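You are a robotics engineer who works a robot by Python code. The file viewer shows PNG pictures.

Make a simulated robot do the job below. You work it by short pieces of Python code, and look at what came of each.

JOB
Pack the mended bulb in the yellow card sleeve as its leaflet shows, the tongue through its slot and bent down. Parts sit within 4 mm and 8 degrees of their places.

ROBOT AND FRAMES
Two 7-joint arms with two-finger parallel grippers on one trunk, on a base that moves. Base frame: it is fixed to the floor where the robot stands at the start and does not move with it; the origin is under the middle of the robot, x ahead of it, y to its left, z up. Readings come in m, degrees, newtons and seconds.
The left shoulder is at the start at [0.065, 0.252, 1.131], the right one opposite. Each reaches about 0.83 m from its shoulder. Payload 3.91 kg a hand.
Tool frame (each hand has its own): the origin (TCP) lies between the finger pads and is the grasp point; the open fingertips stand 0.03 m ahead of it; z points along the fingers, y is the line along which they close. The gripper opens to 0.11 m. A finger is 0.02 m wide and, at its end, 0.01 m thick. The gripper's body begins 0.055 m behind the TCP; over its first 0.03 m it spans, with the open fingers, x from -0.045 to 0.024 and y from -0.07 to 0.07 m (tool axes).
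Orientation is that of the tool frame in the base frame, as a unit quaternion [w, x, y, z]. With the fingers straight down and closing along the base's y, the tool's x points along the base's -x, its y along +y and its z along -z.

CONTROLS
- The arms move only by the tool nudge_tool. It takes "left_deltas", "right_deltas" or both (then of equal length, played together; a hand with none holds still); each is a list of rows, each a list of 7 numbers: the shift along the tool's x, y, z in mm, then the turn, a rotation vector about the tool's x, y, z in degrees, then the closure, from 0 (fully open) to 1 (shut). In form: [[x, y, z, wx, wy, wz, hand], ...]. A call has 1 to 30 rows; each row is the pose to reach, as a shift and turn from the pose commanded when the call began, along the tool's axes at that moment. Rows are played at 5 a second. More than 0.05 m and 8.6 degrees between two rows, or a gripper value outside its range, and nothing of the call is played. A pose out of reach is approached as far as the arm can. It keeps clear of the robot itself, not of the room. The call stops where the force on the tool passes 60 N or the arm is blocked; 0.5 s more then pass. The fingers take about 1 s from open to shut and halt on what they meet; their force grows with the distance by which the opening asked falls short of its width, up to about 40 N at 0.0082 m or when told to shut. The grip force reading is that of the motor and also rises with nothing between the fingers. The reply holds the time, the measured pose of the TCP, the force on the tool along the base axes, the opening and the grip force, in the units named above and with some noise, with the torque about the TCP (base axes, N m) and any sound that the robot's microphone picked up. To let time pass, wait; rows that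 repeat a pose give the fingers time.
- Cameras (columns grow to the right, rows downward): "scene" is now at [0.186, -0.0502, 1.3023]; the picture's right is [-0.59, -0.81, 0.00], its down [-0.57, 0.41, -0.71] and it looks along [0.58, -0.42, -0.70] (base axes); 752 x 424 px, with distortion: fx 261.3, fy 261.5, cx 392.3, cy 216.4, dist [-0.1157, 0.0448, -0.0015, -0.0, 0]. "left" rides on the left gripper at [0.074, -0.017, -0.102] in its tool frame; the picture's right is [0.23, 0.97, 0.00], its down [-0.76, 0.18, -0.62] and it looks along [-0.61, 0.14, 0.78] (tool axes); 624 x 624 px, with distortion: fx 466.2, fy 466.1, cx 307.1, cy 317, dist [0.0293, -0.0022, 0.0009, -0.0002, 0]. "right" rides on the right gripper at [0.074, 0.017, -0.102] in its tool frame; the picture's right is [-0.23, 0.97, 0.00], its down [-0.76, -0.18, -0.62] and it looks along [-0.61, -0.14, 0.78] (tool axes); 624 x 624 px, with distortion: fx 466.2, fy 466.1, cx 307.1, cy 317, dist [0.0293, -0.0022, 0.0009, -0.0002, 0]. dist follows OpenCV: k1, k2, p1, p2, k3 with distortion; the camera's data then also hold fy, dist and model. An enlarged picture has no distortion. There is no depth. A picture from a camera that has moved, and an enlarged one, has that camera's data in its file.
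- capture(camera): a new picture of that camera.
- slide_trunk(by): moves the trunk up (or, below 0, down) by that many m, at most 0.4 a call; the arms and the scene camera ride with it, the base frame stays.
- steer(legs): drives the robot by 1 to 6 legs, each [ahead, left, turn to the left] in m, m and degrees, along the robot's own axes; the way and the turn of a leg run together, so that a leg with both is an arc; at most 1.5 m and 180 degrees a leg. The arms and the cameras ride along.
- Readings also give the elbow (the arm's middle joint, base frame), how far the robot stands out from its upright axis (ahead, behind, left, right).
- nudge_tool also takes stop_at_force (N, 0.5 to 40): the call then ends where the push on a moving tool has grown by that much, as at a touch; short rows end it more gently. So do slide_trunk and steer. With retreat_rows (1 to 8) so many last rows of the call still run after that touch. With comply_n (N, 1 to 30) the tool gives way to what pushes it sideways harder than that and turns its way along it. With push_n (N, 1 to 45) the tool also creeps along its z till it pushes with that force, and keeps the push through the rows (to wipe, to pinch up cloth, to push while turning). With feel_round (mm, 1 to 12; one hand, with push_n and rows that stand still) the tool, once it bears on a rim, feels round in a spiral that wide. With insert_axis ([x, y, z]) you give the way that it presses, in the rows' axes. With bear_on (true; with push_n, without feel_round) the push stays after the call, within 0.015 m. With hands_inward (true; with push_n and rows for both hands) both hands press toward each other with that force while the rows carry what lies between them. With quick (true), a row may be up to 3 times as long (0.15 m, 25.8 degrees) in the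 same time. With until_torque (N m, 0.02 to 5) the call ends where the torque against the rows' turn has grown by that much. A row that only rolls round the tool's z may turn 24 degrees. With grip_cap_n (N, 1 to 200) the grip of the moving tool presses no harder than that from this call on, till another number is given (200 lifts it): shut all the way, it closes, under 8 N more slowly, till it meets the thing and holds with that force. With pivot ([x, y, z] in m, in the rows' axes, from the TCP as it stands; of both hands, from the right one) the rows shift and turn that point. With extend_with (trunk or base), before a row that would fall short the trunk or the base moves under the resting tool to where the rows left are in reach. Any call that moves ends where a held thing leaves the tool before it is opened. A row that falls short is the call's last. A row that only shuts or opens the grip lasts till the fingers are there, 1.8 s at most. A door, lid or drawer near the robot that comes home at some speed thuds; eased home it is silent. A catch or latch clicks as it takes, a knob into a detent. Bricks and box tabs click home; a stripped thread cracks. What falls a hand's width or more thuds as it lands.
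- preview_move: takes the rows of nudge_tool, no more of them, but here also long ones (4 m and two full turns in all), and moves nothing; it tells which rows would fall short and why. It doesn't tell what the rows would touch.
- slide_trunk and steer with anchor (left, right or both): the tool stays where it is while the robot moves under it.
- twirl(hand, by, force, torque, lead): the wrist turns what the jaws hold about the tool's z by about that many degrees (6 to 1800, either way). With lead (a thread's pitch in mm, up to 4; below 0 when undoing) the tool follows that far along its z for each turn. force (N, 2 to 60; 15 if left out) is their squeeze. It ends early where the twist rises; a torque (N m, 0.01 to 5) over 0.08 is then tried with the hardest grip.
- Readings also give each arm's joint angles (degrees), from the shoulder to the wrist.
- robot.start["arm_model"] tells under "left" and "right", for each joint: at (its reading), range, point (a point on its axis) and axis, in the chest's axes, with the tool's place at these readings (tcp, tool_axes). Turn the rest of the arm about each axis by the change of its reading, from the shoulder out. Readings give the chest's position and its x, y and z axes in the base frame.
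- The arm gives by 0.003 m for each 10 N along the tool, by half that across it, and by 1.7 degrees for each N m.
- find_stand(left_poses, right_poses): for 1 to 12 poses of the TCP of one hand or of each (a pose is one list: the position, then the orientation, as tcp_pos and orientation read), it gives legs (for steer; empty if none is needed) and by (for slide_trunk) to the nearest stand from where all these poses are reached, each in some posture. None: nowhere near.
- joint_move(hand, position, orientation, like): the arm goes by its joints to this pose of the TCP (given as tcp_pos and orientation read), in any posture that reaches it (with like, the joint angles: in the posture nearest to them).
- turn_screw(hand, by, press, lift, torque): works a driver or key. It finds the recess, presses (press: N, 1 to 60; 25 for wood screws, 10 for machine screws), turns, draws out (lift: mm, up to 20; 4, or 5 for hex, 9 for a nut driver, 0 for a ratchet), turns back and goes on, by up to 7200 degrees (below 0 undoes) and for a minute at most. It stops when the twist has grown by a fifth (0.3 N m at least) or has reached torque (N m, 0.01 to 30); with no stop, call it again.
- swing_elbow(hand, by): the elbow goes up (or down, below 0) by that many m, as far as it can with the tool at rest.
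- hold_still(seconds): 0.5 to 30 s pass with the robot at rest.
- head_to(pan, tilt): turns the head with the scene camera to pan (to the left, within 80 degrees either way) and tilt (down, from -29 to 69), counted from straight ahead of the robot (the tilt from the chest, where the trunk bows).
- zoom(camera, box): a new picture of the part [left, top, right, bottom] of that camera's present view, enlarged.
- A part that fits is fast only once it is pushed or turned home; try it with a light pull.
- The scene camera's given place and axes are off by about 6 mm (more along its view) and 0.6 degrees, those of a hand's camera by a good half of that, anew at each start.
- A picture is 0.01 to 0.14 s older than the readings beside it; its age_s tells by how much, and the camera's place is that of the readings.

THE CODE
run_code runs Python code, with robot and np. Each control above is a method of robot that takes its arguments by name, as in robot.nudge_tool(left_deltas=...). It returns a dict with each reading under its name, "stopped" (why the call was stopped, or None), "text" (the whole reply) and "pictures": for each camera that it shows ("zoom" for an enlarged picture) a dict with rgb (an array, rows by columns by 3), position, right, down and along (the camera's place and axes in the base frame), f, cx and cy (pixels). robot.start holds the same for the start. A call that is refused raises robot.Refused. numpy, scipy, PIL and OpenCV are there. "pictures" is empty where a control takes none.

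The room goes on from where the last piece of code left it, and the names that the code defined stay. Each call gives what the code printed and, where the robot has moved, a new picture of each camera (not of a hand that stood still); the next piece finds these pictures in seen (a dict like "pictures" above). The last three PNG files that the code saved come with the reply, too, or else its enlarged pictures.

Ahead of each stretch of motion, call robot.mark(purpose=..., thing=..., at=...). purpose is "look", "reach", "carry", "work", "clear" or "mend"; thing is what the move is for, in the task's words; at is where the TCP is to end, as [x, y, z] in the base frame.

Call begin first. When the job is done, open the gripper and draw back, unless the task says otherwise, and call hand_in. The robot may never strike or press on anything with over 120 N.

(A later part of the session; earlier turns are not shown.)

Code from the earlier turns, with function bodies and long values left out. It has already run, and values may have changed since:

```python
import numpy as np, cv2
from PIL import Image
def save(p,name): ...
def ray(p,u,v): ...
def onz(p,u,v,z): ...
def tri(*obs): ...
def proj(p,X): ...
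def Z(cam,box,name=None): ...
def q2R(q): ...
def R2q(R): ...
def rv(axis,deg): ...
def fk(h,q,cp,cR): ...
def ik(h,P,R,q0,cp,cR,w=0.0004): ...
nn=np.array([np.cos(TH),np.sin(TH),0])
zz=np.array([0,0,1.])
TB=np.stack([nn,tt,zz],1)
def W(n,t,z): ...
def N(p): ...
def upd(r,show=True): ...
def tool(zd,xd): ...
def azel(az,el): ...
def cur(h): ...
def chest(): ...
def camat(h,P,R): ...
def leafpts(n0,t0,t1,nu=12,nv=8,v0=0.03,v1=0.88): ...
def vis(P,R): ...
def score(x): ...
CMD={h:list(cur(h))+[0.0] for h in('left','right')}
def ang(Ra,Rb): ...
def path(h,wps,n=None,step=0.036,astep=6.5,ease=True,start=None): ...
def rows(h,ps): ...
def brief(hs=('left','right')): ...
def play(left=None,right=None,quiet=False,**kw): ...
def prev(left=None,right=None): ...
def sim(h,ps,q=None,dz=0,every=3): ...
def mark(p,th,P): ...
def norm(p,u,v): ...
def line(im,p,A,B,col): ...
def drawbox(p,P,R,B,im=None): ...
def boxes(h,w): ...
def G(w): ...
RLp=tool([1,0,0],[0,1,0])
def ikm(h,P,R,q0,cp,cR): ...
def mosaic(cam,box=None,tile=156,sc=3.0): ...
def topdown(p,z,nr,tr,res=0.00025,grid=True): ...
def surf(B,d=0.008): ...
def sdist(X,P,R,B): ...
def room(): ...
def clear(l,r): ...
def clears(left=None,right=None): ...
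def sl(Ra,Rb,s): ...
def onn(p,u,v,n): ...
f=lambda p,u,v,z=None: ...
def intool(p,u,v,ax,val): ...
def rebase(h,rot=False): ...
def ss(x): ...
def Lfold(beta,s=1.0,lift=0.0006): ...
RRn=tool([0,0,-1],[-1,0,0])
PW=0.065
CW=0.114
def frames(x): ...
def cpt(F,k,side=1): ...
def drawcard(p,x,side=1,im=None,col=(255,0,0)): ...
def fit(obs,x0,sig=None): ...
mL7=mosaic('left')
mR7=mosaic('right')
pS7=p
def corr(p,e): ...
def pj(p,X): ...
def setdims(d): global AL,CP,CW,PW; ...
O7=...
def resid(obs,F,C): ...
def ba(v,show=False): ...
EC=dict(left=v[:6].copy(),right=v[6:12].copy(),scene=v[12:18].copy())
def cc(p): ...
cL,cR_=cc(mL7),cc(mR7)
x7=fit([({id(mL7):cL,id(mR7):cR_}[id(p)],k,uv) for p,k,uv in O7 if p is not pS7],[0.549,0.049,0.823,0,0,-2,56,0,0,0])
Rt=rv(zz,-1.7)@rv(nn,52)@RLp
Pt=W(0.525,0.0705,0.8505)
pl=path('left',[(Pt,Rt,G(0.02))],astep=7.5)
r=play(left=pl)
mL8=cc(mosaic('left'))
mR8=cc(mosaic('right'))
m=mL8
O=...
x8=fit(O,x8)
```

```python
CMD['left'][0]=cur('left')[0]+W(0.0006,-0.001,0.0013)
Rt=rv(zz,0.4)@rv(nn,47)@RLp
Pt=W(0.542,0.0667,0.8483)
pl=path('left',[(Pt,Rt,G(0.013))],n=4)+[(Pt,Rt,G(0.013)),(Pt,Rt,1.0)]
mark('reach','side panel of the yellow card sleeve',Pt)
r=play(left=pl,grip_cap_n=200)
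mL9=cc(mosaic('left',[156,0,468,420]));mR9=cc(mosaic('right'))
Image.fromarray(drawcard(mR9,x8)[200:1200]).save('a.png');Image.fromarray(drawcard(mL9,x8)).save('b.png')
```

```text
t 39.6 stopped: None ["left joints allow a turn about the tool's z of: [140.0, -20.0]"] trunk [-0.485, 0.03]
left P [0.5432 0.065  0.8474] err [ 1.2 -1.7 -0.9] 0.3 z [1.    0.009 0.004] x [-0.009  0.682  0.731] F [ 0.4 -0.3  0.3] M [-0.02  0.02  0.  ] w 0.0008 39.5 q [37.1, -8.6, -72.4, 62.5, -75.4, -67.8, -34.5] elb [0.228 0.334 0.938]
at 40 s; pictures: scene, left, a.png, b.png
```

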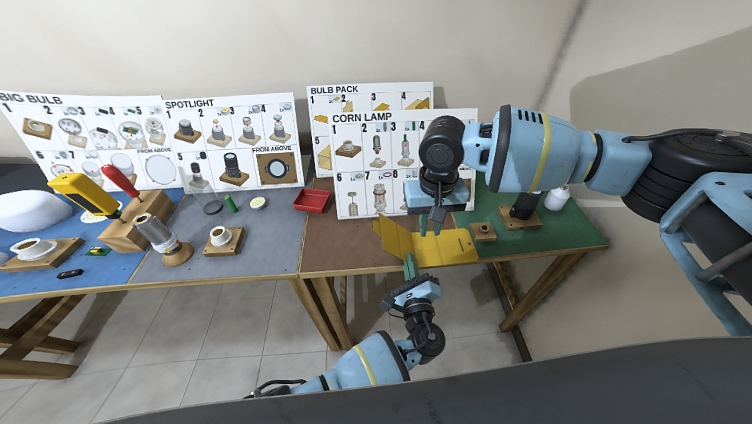

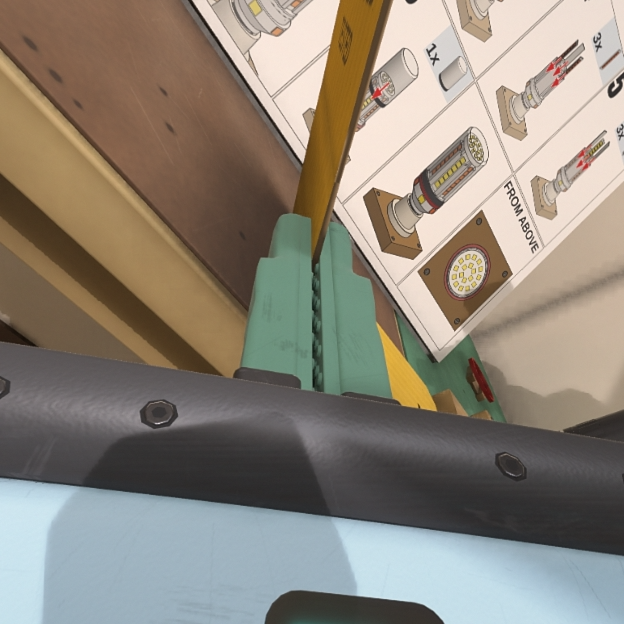

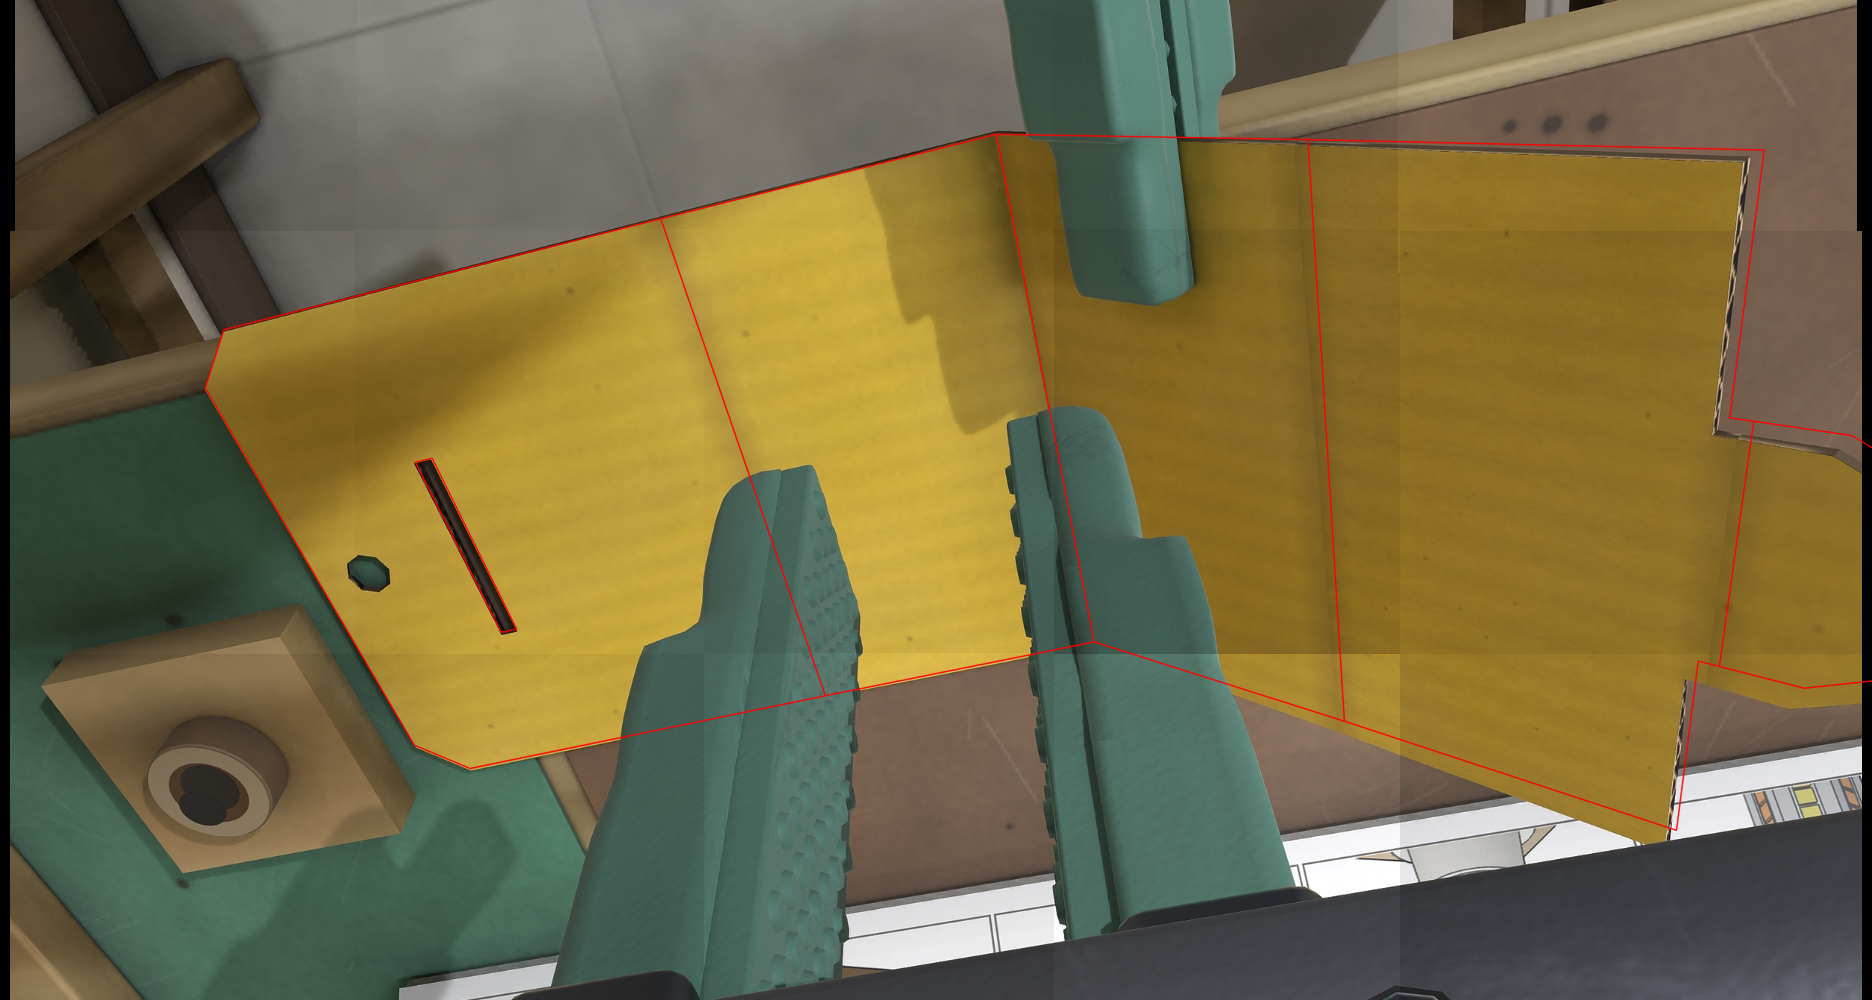

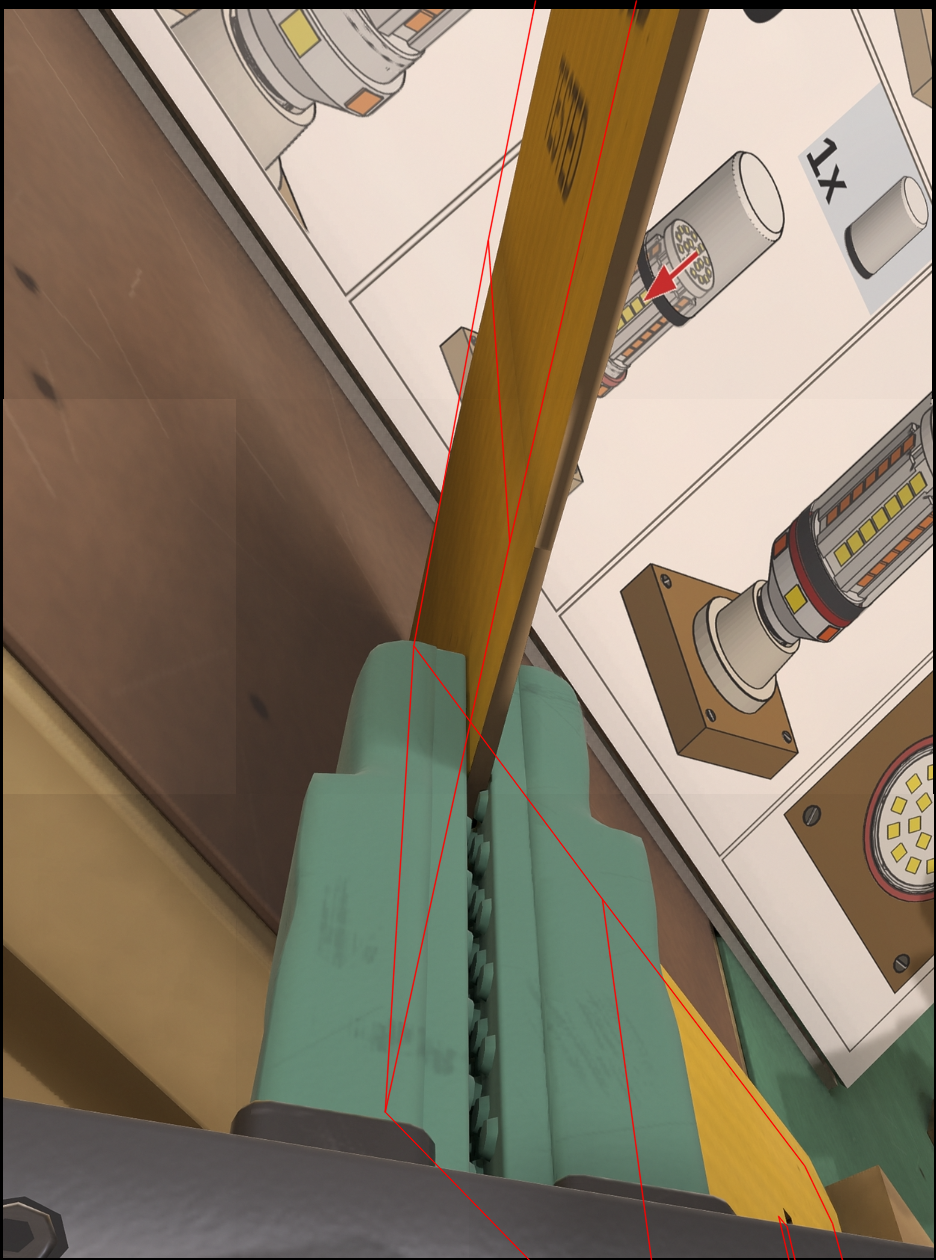

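```python
rB=0.033;NF=0.5265;TC=0.058
def Lp(b,nf=None,tc=None,lift=0.0005,yaw=0):
    nf=NF if nf is None else nf;tc=TC if tc is None else tc
    R=rv(zz,yaw)@rv(nn,b)@RLp
    return (W(nf,tc,0.823+lift)+rB*R[:,0]-0.0047*R[:,2],R,1.0)
CMD['left'][0]=cur('left')[0]-W(0.0005,-0.0008,-0.0004)
bs=[50,56,63,70,77,84,91,98,105,111,117,123,129,134,138,140]
pl=[Lp(b,0.548+(NF-0.548)*ss((i+1)/8),0.0428+(TC-0.0428)*ss((i+1)/8),0.001) for i,b in enumerate(bs)]
pr=path('right',[(W(0.546,0.04,1.025),RRn,G(0.018)),(W(0.545,0.095,1.03),RRn,G(0.018))],n=7)
prev(pl,pr);clears(pl,pr)
def cardpts(x,d=0.004):
    F=frames(x);o=[]
    for k,(b0,b1,a0,a1) in dict(C=(0,CW,-PW,0),B=(0,CW,0,PW),A=(0,CW,0,.0644),T=(.0363,.0783,-.003,.024),D=(0,CW,-.101,0)).items():
        g=np.stack(np.meshgrid(np.linspace(b0,b1,int((b1-b0)/d)+2),np.linspace(a0,a1,int((a1-a0)/d)+2),[0]),-1).reshape(-1,3)
        o.append((k,(F[k][0]+g@F[k][1].T)@TB.T))
    return dict(o)
def cardclear(h,ps,x): 
    return {k:int(round(sdist(X,ps[0],ps[1],boxes(h,0.11*(1-ps[2])))*1000)) for k,X in cardpts(x).items()}
for i in range(2,10): print(cardclear('right',pr[min(i,6)],[0.548+(NF-0.548)*ss((i+1)/8),0.0428+(TC-0.0428)*ss((i+1)/8),.824,0,0,0,bs[i],0,0,0]))
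```

```text
every row is in reach
hand-hand [84, 96, 110, 111, 110, 112, 113, 113, 113, 117, 120, 118, 117, 117, 117, 118]
L-room [13, 15, 18, 20, 22, 24, 25, 24, 22, 20, 18, 16, 14, 12, 11, 10]
R-room [151, 164, 175, 180, 181, 179, 178, 178, 178, 178, 178, 178, 178, 178, 178, 178]
{'C': 173, 'B': 116, 'A': 73, 'T': 70, 'D': 178}
{'C': 178, 'B': 117, 'A': 60, 'T': 47, 'D': 186}
{'C': 179, 'B': 116, 'A': 53, 'T': 30, 'D': 190}
{'C': 178, 'B': 113, 'A': 48, 'T': 24, 'D': 193}
{'C': 177, 'B': 113, 'A': 51, 'T': 30, 'D': 195}
{'C': 177, 'B': 115, 'A': 60, 'T': 46, 'D': 195}
{'C': 177, 'B': 118, 'A': 72, 'T': 64, 'D': 195}
{'C': 177, 'B': 122, 'A': 85, 'T': 80, 'D': 195}
at 40 s; pictures: scene
```

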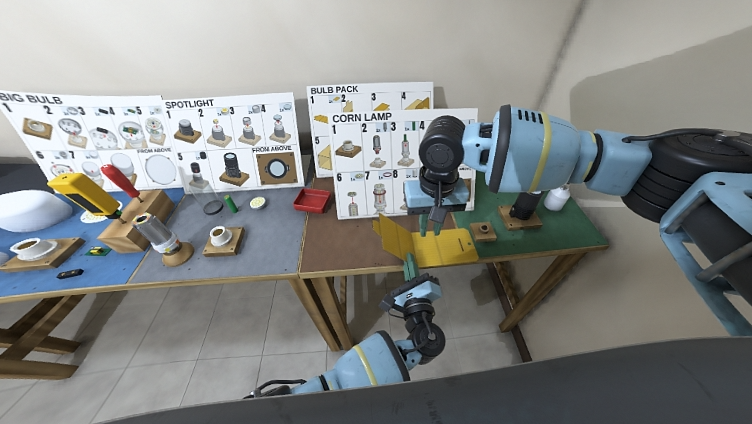

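```python
mark('work','side panel of the yellow card sleeve',pl[-1][0])
try:
    r=play(left=pl,right=pr,until_torque=0.35)
except robot.Refused as e: print('refused',e)
mL10=cc(mosaic('left'));Image.fromarray(drawcard(mL10,[NF,TC,.8235,0,0,0,140,0,0,0])).save('b.png')
```

```text
t 43.8 stopped: None ["left joints allow a turn about the tool's z of: [50.0, 0.0]", "right joints allow a turn about the tool's z of: [100.0, -240.0]"] trunk [-0.485, 0.03]
left P [0.5205 0.0332 0.8449] err [-1.3  0.5 -0.3] 0.3 z [ 1.    -0.001  0.006] x [-0.005 -0.765  0.643] F [0.2 0.6 0.6] M [-0.01  0.01  0.05] w 0.0008 40.3 q [50.6, -12.7, -98.7, 57.2, -51.7, -83.5, -119.1] elb [0.276 0.31  0.974]
right P [0.5446 0.0941 1.0288] err [-0.4 -0.9 -1.2] 0.3 z [-0.004 -0.003 -1.   ] x [-1.    -0.001  0.004] F [-0.1 -0.4  0.3] M [ 0.01  0.01 -0.01] w 0.0189 0.1 q [105.2, 21.5, -93.6, 92.1, 91.1, -87.0, 71.3] elb [ 0.418 -0.185  1.237]
at 44 s; pictures: scene, right, left, b.png
```

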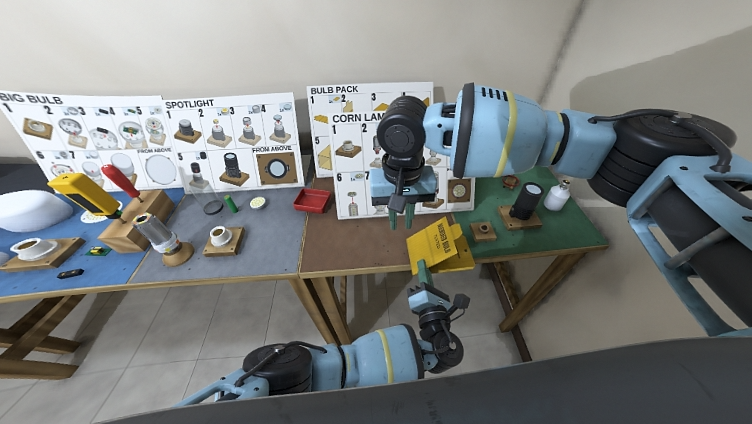

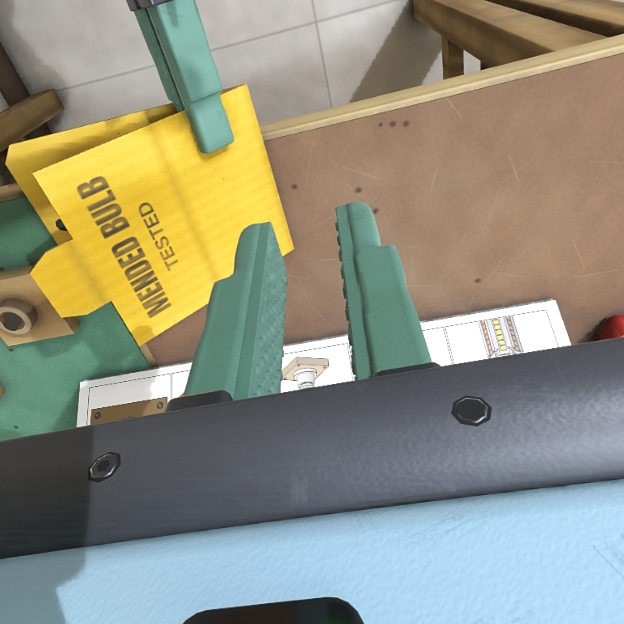

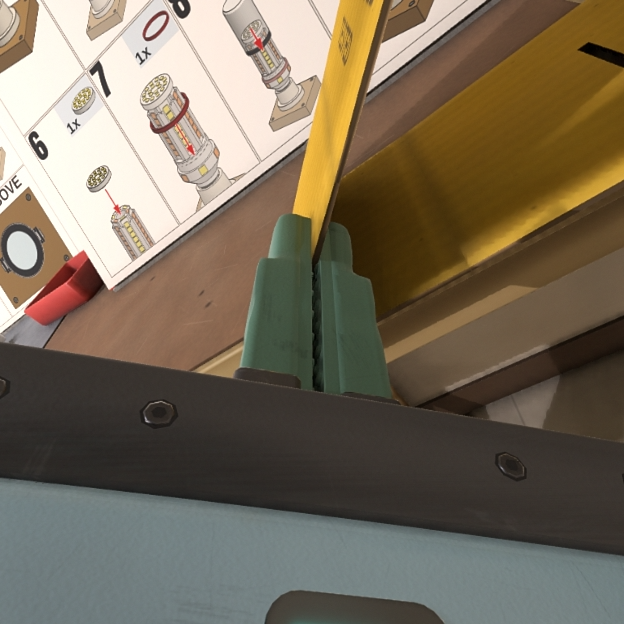

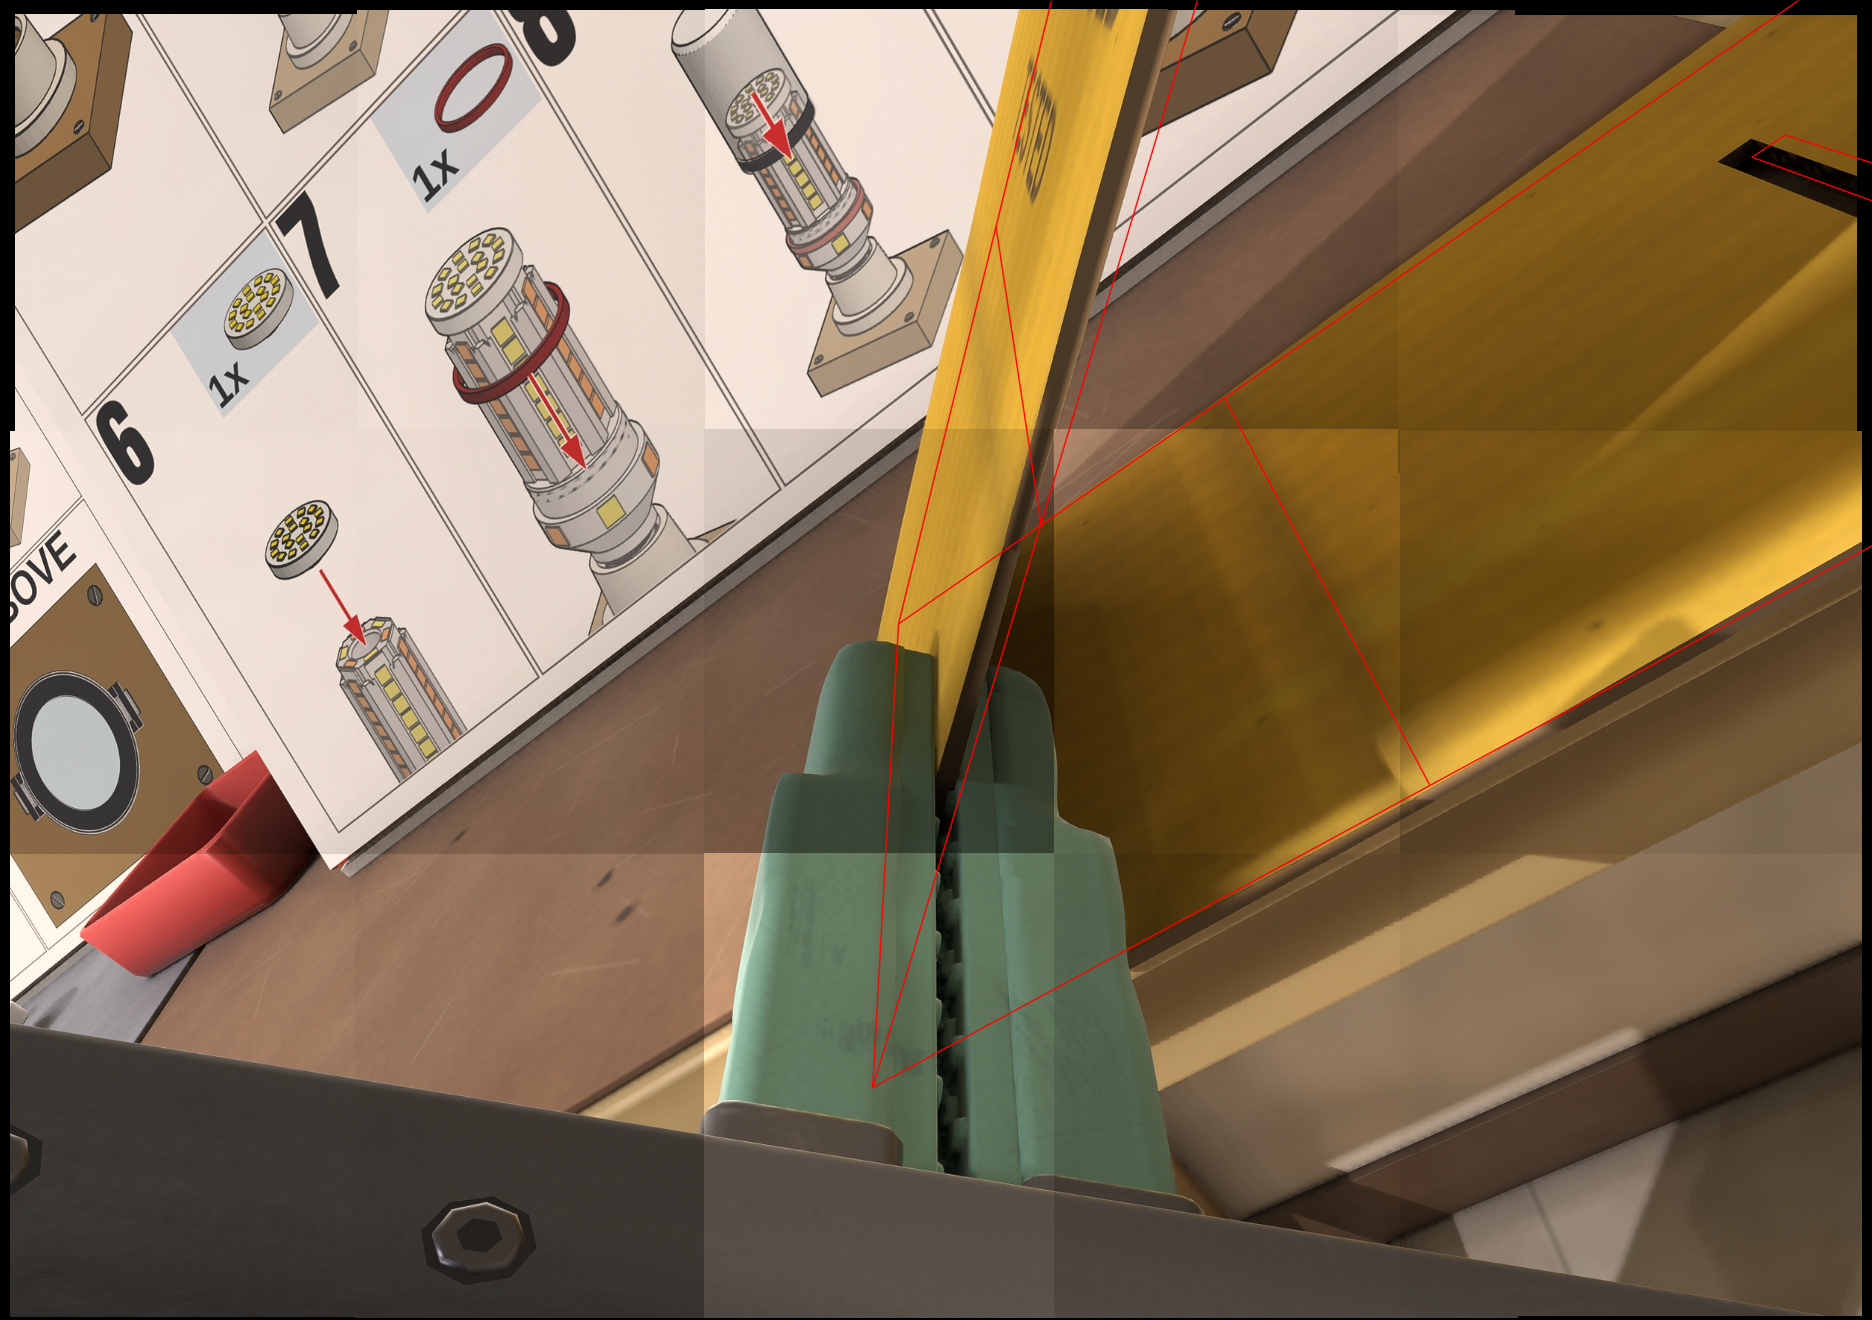

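```python
bs=[137,131,124,117,110,103,96,89,83,80]
pl=[Lp(b,lift=0.0008) for b in bs]
prev(pl)
mark('work','side panel of the yellow card sleeve',pl[-1][0])
r=play(left=pl)
def xfromL(A=0,D=0,T=0,roll=0):
    P,R=cur('left');o=N(P-rB*R[:,0]+0.0047*R[:,2]);z=N(R[:,2]);x=N(R[:,0])
    return np.array([*o,roll,-np.degrees(np.arcsin(z[2])),np.degrees(np.arctan2(z[1],z[0])),np.degrees(np.arctan2(x[2],x[1]))-roll,A,D,T])
print(xfromL())
mL10=cc(mosaic('left'));Image.fromarray(drawcard(mL10,xfromL())).save('b.png')
```

```text
every row is in reach
t 46.2 stopped: None ["left joints allow a turn about the tool's z of: [130.0, -210.0]"] trunk [-0.485, 0.03]
left P [0.5222 0.064  0.8551] err [ 0.4  0.3 -1.2] 0.3 z [ 1.    -0.005  0.002] x [-0.001  0.174  0.985] F [ 0.6 -0.8  0.8] M [-0.03 -0.05  0.  ] w 0.0008 39.8 q [45.7, -5.3, -88.9, 68.4, -60.0, -79.8, -66.4] elb [0.264 0.35  0.952]
[ 0.5269  0.0582  0.8226  0.     -0.0871 -0.3125 79.9684  0.      0.
  0.    ]
at 46 s; pictures: scene, left, b.png
```

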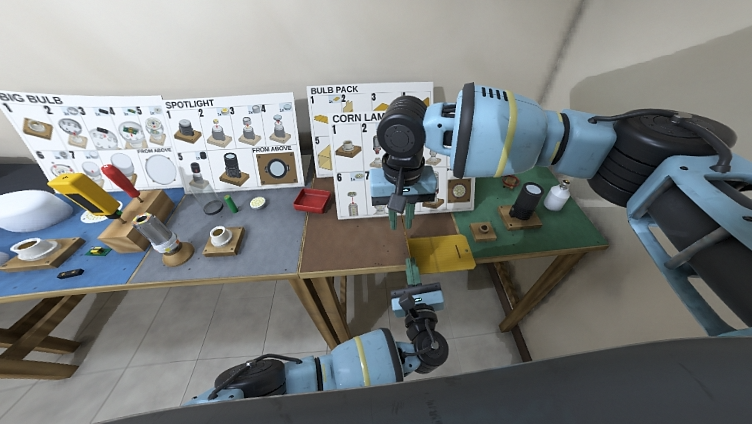

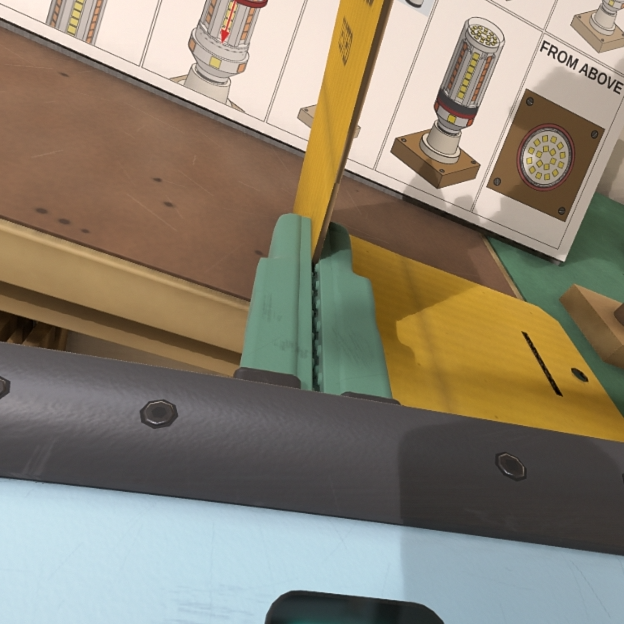

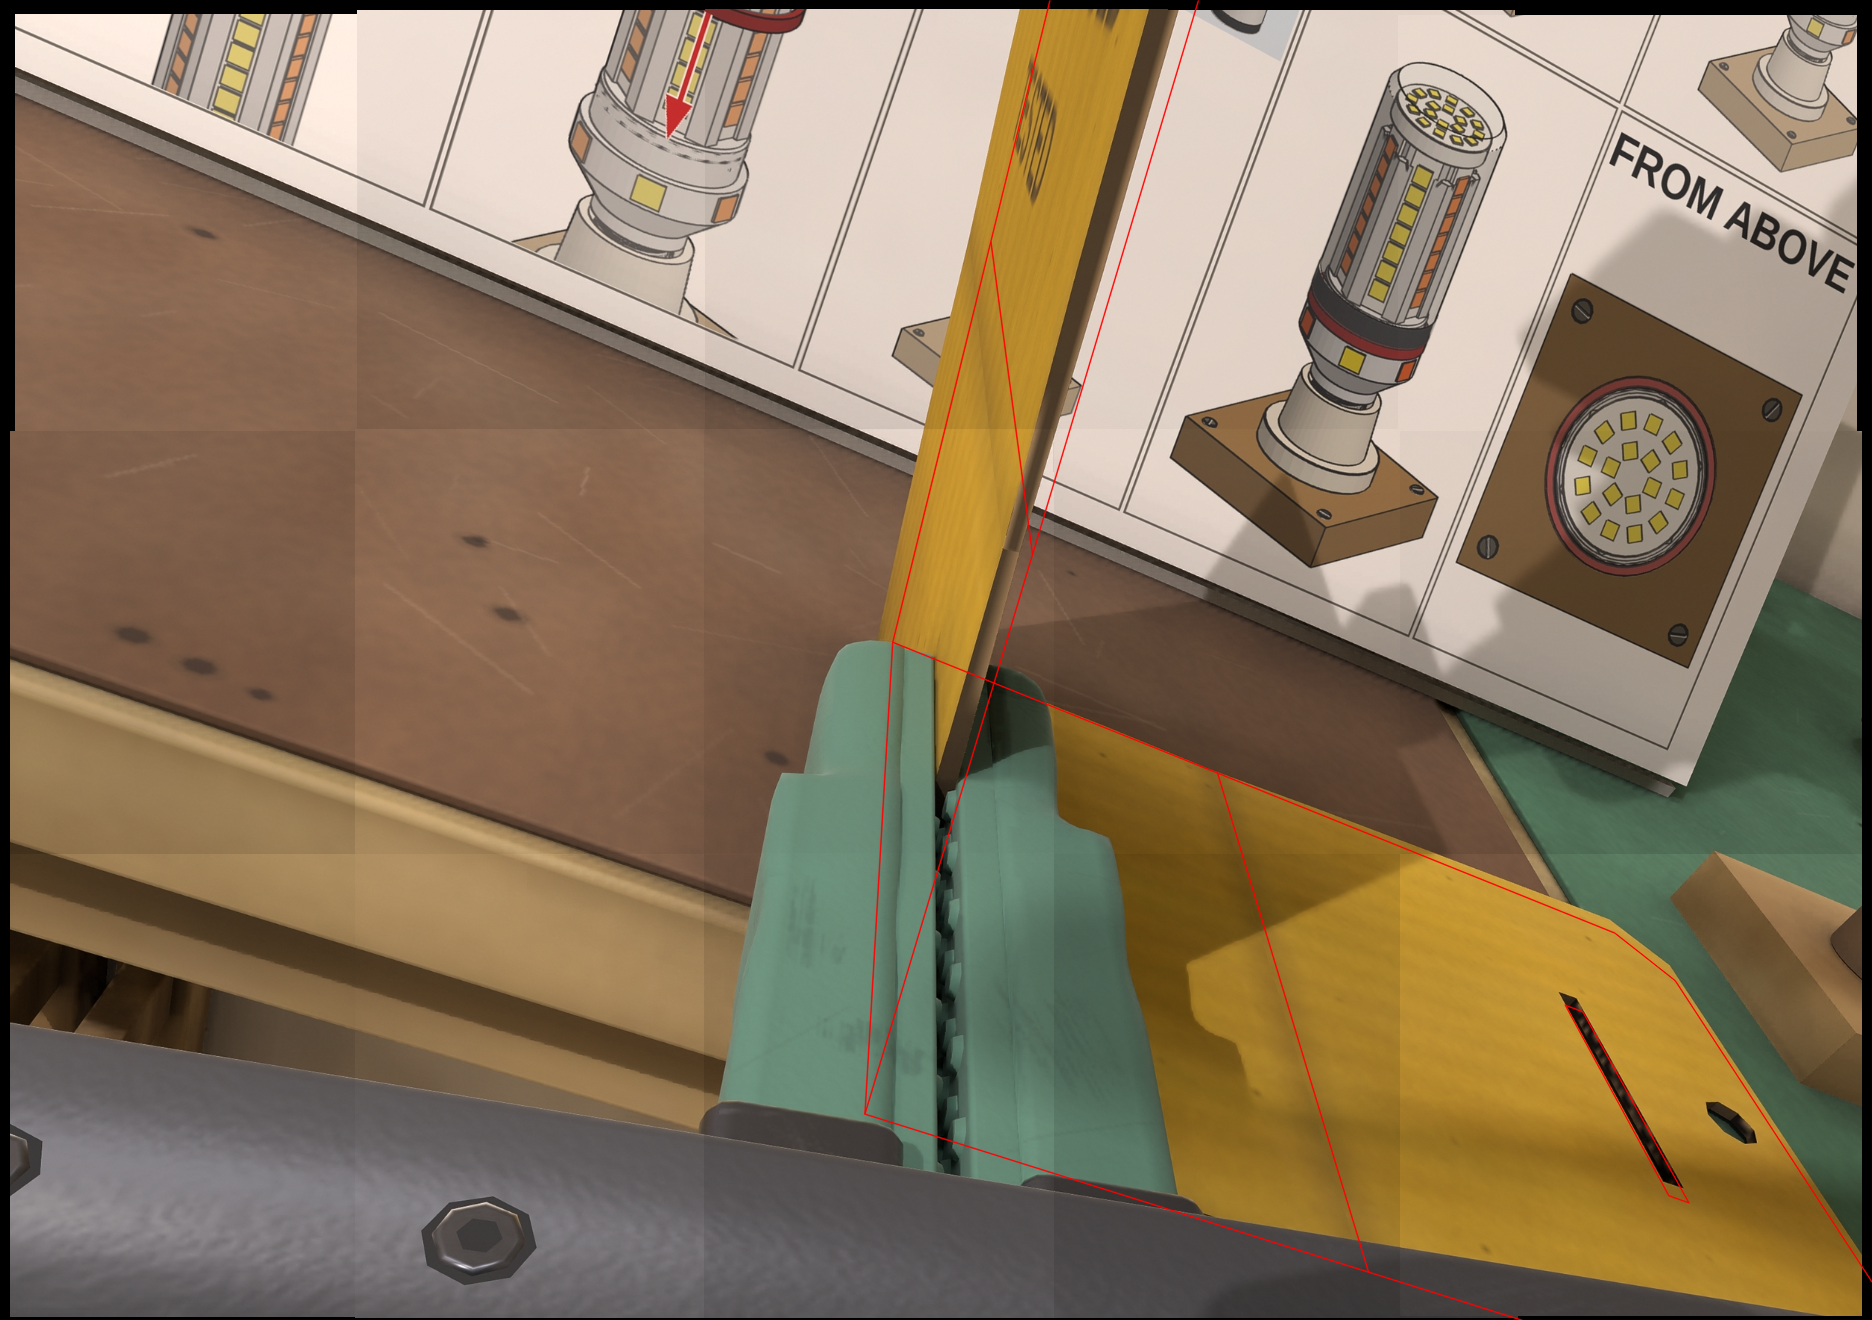

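```python
xL=xfromL();c1=np.array([xL[1]+PW*np.cos(np.radians(80)),0.823+PW*np.sin(np.radians(80))])
def tipA(al):
    a=np.radians(al)
    if al<=180: q=c1+0.048*np.array([np.cos(a),np.sin(a)])+[0.0095,0.0005]
    else: q=c1+(0.03+0.006*(al-180)/38)*np.array([np.cos(a),np.sin(a)])+[-0.0085,0.0]
    return (W(0.546,q[0],q[1]+0.03),RRn,1.0)
a0_=tipA(68)
pr=path('right',[(W(0.546,0.1,0.985),RRn,1.0),a0_],n=4,ease=False)+[tipA(a) for a in[80,95,110,125,140,155,170,185,198,208,215,218]]
print([np.round(N(p_[0]),3) for p_ in pr])
prev(right=pr);clears(right=pr)
for a in[80,110,155,198,218]: print(a,cardclear('right',tipA(a),xfromL(A=a-80)),cardclear('left',CMD['left'],xfromL(A=a-80)),N(cpt(frames(xfromL(A=a-80)),'tf')))
```

```text
[array([0.545, 0.098, 1.013]), array([0.546, 0.1  , 0.996]), array([0.546, 0.1  , 0.979]), array([0.546, 0.097, 0.962]), array([0.546, 0.087, 0.965]), array([0.546, 0.075, 0.966]), array([0.546, 0.063, 0.963]), array([0.546, 0.052, 0.957]), array([0.546, 0.042, 0.949]), array([0.546, 0.036, 0.938]), array([0.546, 0.032, 0.926]), array([0.546, 0.03 , 0.915]), array([0.546, 0.03 , 0.907]), array([0.546, 0.031, 0.901]), array([0.546, 0.032, 0.897]), array([0.546, 0.033, 0.895])]
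every row is in reach
hand-hand [110, 102, 86, 69, 70, 68, 64, 59, 50, 41, 30, 22, 18, 15, 14, 12]
L-room [23, 23, 23, 23, 23, 23, 23, 23, 23, 23, 23, 23, 23, 23, 23, 23]
R-room [161, 144, 127, 110, 113, 114, 111, 105, 97, 86, 74, 63, 55, 49, 45, 43]
80 {'C': 114, 'B': 49, 'A': -3, 'T': 6, 'D': 141} {'C': 23, 'B': 0, 'A': 20, 'T': 86, 'D': 60} [0.5693 0.0845 0.9771]
110 {'C': 110, 'B': 46, 'A': 0, 'T': 8, 'D': 125} {'C': 23, 'B': 0, 'A': 20, 'T': 81, 'D': 60} [0.5691 0.0373 0.9726]
155 {'C': 85, 'B': 32, 'A': 1, 'T': 16, 'D': 91} {'C': 23, 'B': 0, 'A': 20, 'T': 65, 'D': 60} [ 0.5689 -0.0139  0.9249]
198 {'C': 54, 'B': 27, 'A': 1, 'T': 17, 'D': 61} {'C': 23, 'B': 0, 'A': 11, 'T': 48, 'D': 60} [ 0.5689 -0.0174  0.8579]
218 {'C': 42, 'B': 23, 'A': 0, 'T': 20, 'D': 52} {'C': 23, 'B': 0, 'A': 4, 'T': 35, 'D': 60} [ 0.5691 -0.0023  0.83  ]
at 46 s; pictures: scene
```

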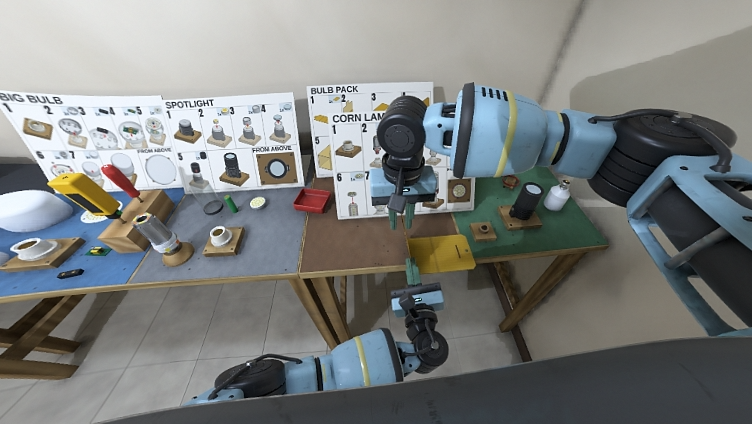

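```python
pr=path('right',[(W(0.546,0.1,0.985),RRn,1.0),a0_],n=4,ease=False)+[tipA(a) for a in[80,95,110,125,140,155,170,185,198,208,214,215]]
pr[0]=(pr[0][0],pr[0][1],0.97);pr[1]=(pr[1][0],pr[1][1],1.0)
pr+=[(W(0.546,t_,z_),RRn,1.0) for t_,z_ in[(0.030,0.903),(0.024,0.916),(0.012,0.927),(-0.005,0.934),(-0.022,0.937),(-0.032,0.937)]]
mark('work','top panel of the yellow card sleeve',tipA(215)[0])
r=play(right=pr);brief(['left'])
mL11=cc(mosaic('left'));Image.fromarray(drawcard(mL11,xfromL(A=70))).save('b.png')
```

```text
t 51.1 stopped: None ["right joints allow a turn about the tool's z of: [110.0, -230.0]"] trunk [-0.485, 0.03]
right P [ 0.5452 -0.0323  0.9338] err [-0.8 -0.3 -3.2] 0.3 z [-0.004 -0.003 -1.   ] x [-1.    -0.003  0.004] F [ 0.4 -0.3 -0.6] M [ 0.02 -0.    0.  ] w 0.0 27.2 q [97.0, 39.1, -98.7, 98.1, 82.7, -77.9, 60.8] elb [ 0.375 -0.279  1.191]
left P [0.522  0.0636 0.855 ] err [ 0.2 -0.1 -1.3] 0.2 z [ 1.    -0.003  0.001] x [-0.001  0.174  0.985] F [-0.8 -0.3  0.4] M [-0.01  0.01 -0.01] w 0.0008 40.2 q [45.7, -5.3, -88.9, 68.3, -60.1, -79.9, -66.5] elb [0.264 0.35  0.952]
at 51 s; pictures: scene, right, b.png
```

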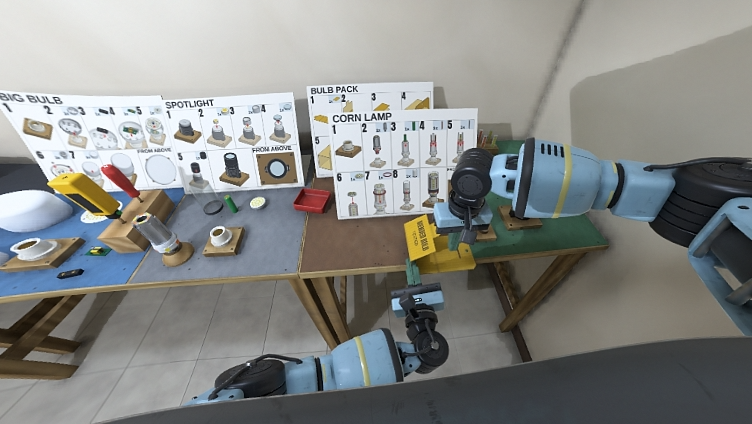

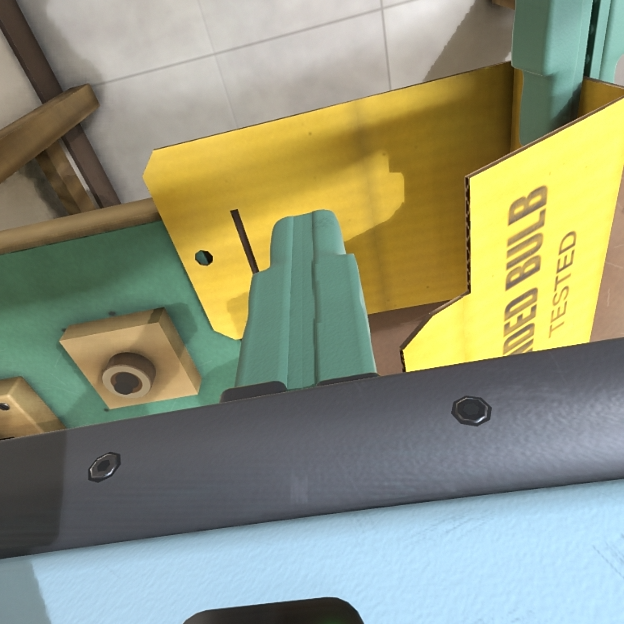

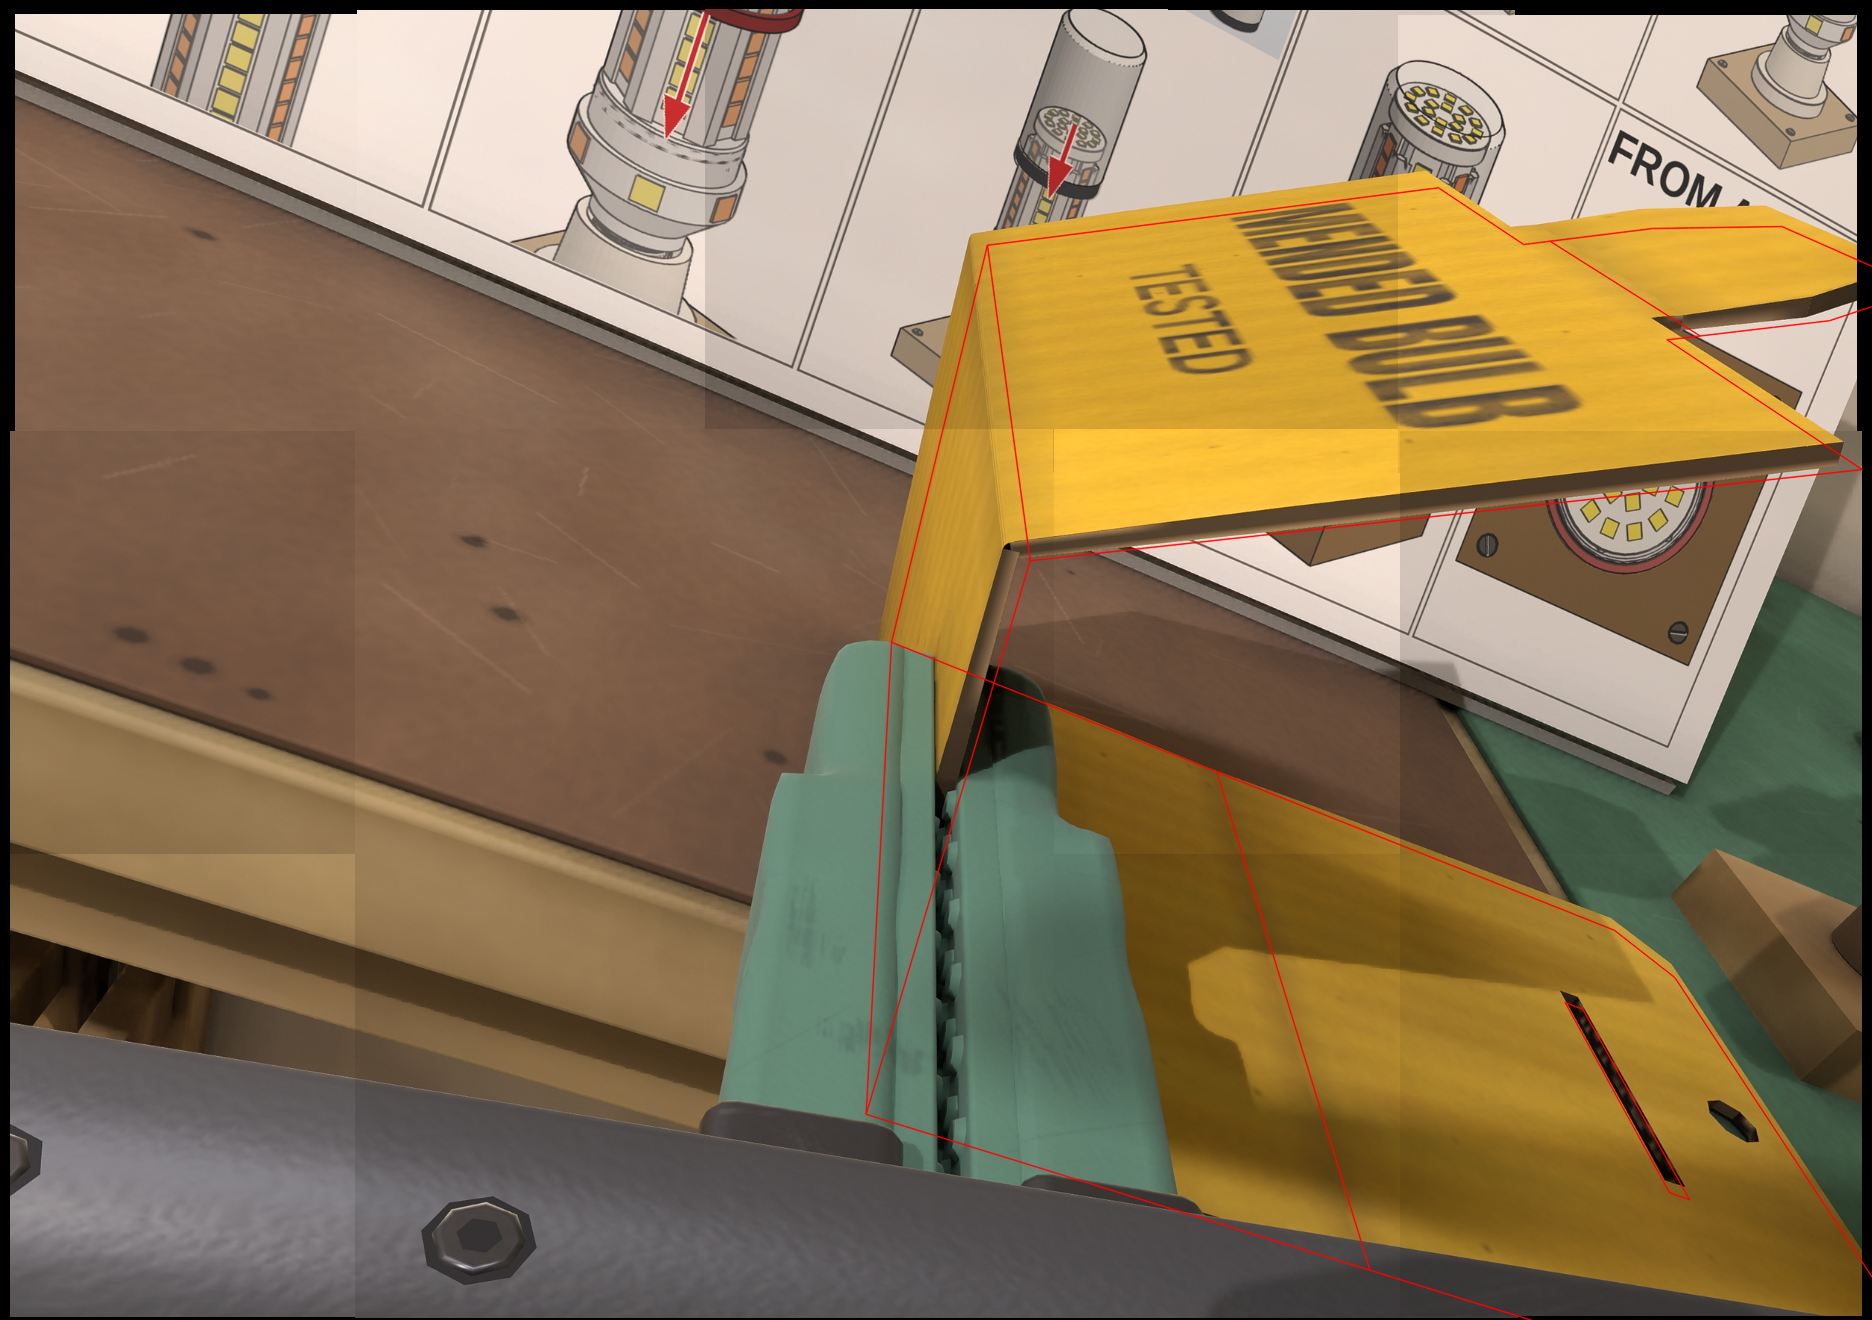

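```python
m=mL11
O=[(m,'ab',(1425,170),-1),(m,'af',(1844,441),-1),(m,'trf',(1651,318),-1),(m,'trb',(1510,227),-1),(m,'tb2',(1640,209),-1),(m,'tb',(1768,206),-1),(m,'tf2',(1813,296),-1),(m,'c1f',(1011,548),0),(m,'c1b',(975,236),0),(m,'br',(1609,917)),(m,'br2',(1670,963)),(m,'s4',(1560,991)),(m,'s3',(1576,997)),(m,'s1',(1685,1186))]
x11=fit(O,xfromL(A=70),[.003,.003,.001,.5,.5,1,2,20,1,1]);print(xfromL())
mR11=cc(mosaic('right'));Image.fromarray(drawcard(mR11,x11,-1)).save('a.png')
from scipy.optimize import brentq
def thread(A,T,s,rad=0.0654):
    """B and D angles that put the tongue's point s behind its tip at radius rad on D"""
    def pt(b):
        F=frames([0,0,0,0,0,0,b,A,0,T])
        X=F['T'][0]+F['T'][1]@[0,0.024-s,0] if s<=0.024 else F['T'][0]+F['A'][1]@[0,0.024-s,0]
        return X-[0,-PW,0]
    b=brentq(lambda b:np.linalg.norm(pt(b))-rad,60,138);X=pt(b);d=np.degrees(np.arctan2(X[2],-X[1]))
    return b,d,b+A+T-180+d
for T in(0,15,25,35,45): print(T,[np.round(thread(70,T,s),1) for s in(0,.004,.012,.02,.026)])
```

```text
fit [0.5284 0.0579 0.822 ] [-0.1 -0.1  0.2 79.6 70.3  0.6 -0.1] res [ 1  1  0  1  1 -1  0 -1 -1  0 -1  0  0  1  0 -1 -2  1  0  1  0  1  0 -1
  1  0 -1 -1]
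[ 0.5267  0.0578  0.8225  0.     -0.0732 -0.1533 79.966   0.      0.
  0.    ]
0 [array([130. ,  16.5,  36.5]), array([123.5,  31.4,  44.8]), array([116.5,  49.1,  55.5]), array([112.2,  61.8,  64. ]), array([109.9,  69.9,  69.8])]
15 [array([120.2,  31.5,  56.7]), array([117.1,  40.1,  62.2]), array([113.3,  53. ,  71.3]), array([111.2,  63. ,  79.2]), array([109.9,  69.9,  84.8])]
25 [array([114.6,  40. ,  69.6]), array([113. ,  46.1,  74.1]), array([111.1,  56. ,  82.1]), array([110.5,  63.9,  89.4]), array([109.9,  69.9,  94.8])]
35 [array([109.4,  48. ,  82.4]), array([109. ,  52.2,  86.2]), array([108.9,  59.3,  93.2]), array([109.8,  64.9,  99.8]), array([109.9,  69.9, 104.8])]
45 [array([104.8,  55.5,  95.2]), array([105.3,  58.2,  98.4]), array([106.9,  62.7, 104.5]), array([109.2,  66. , 110.2]), array([109.9,  69.9, 114.8])]
at 51 s; pictures: a.png
```

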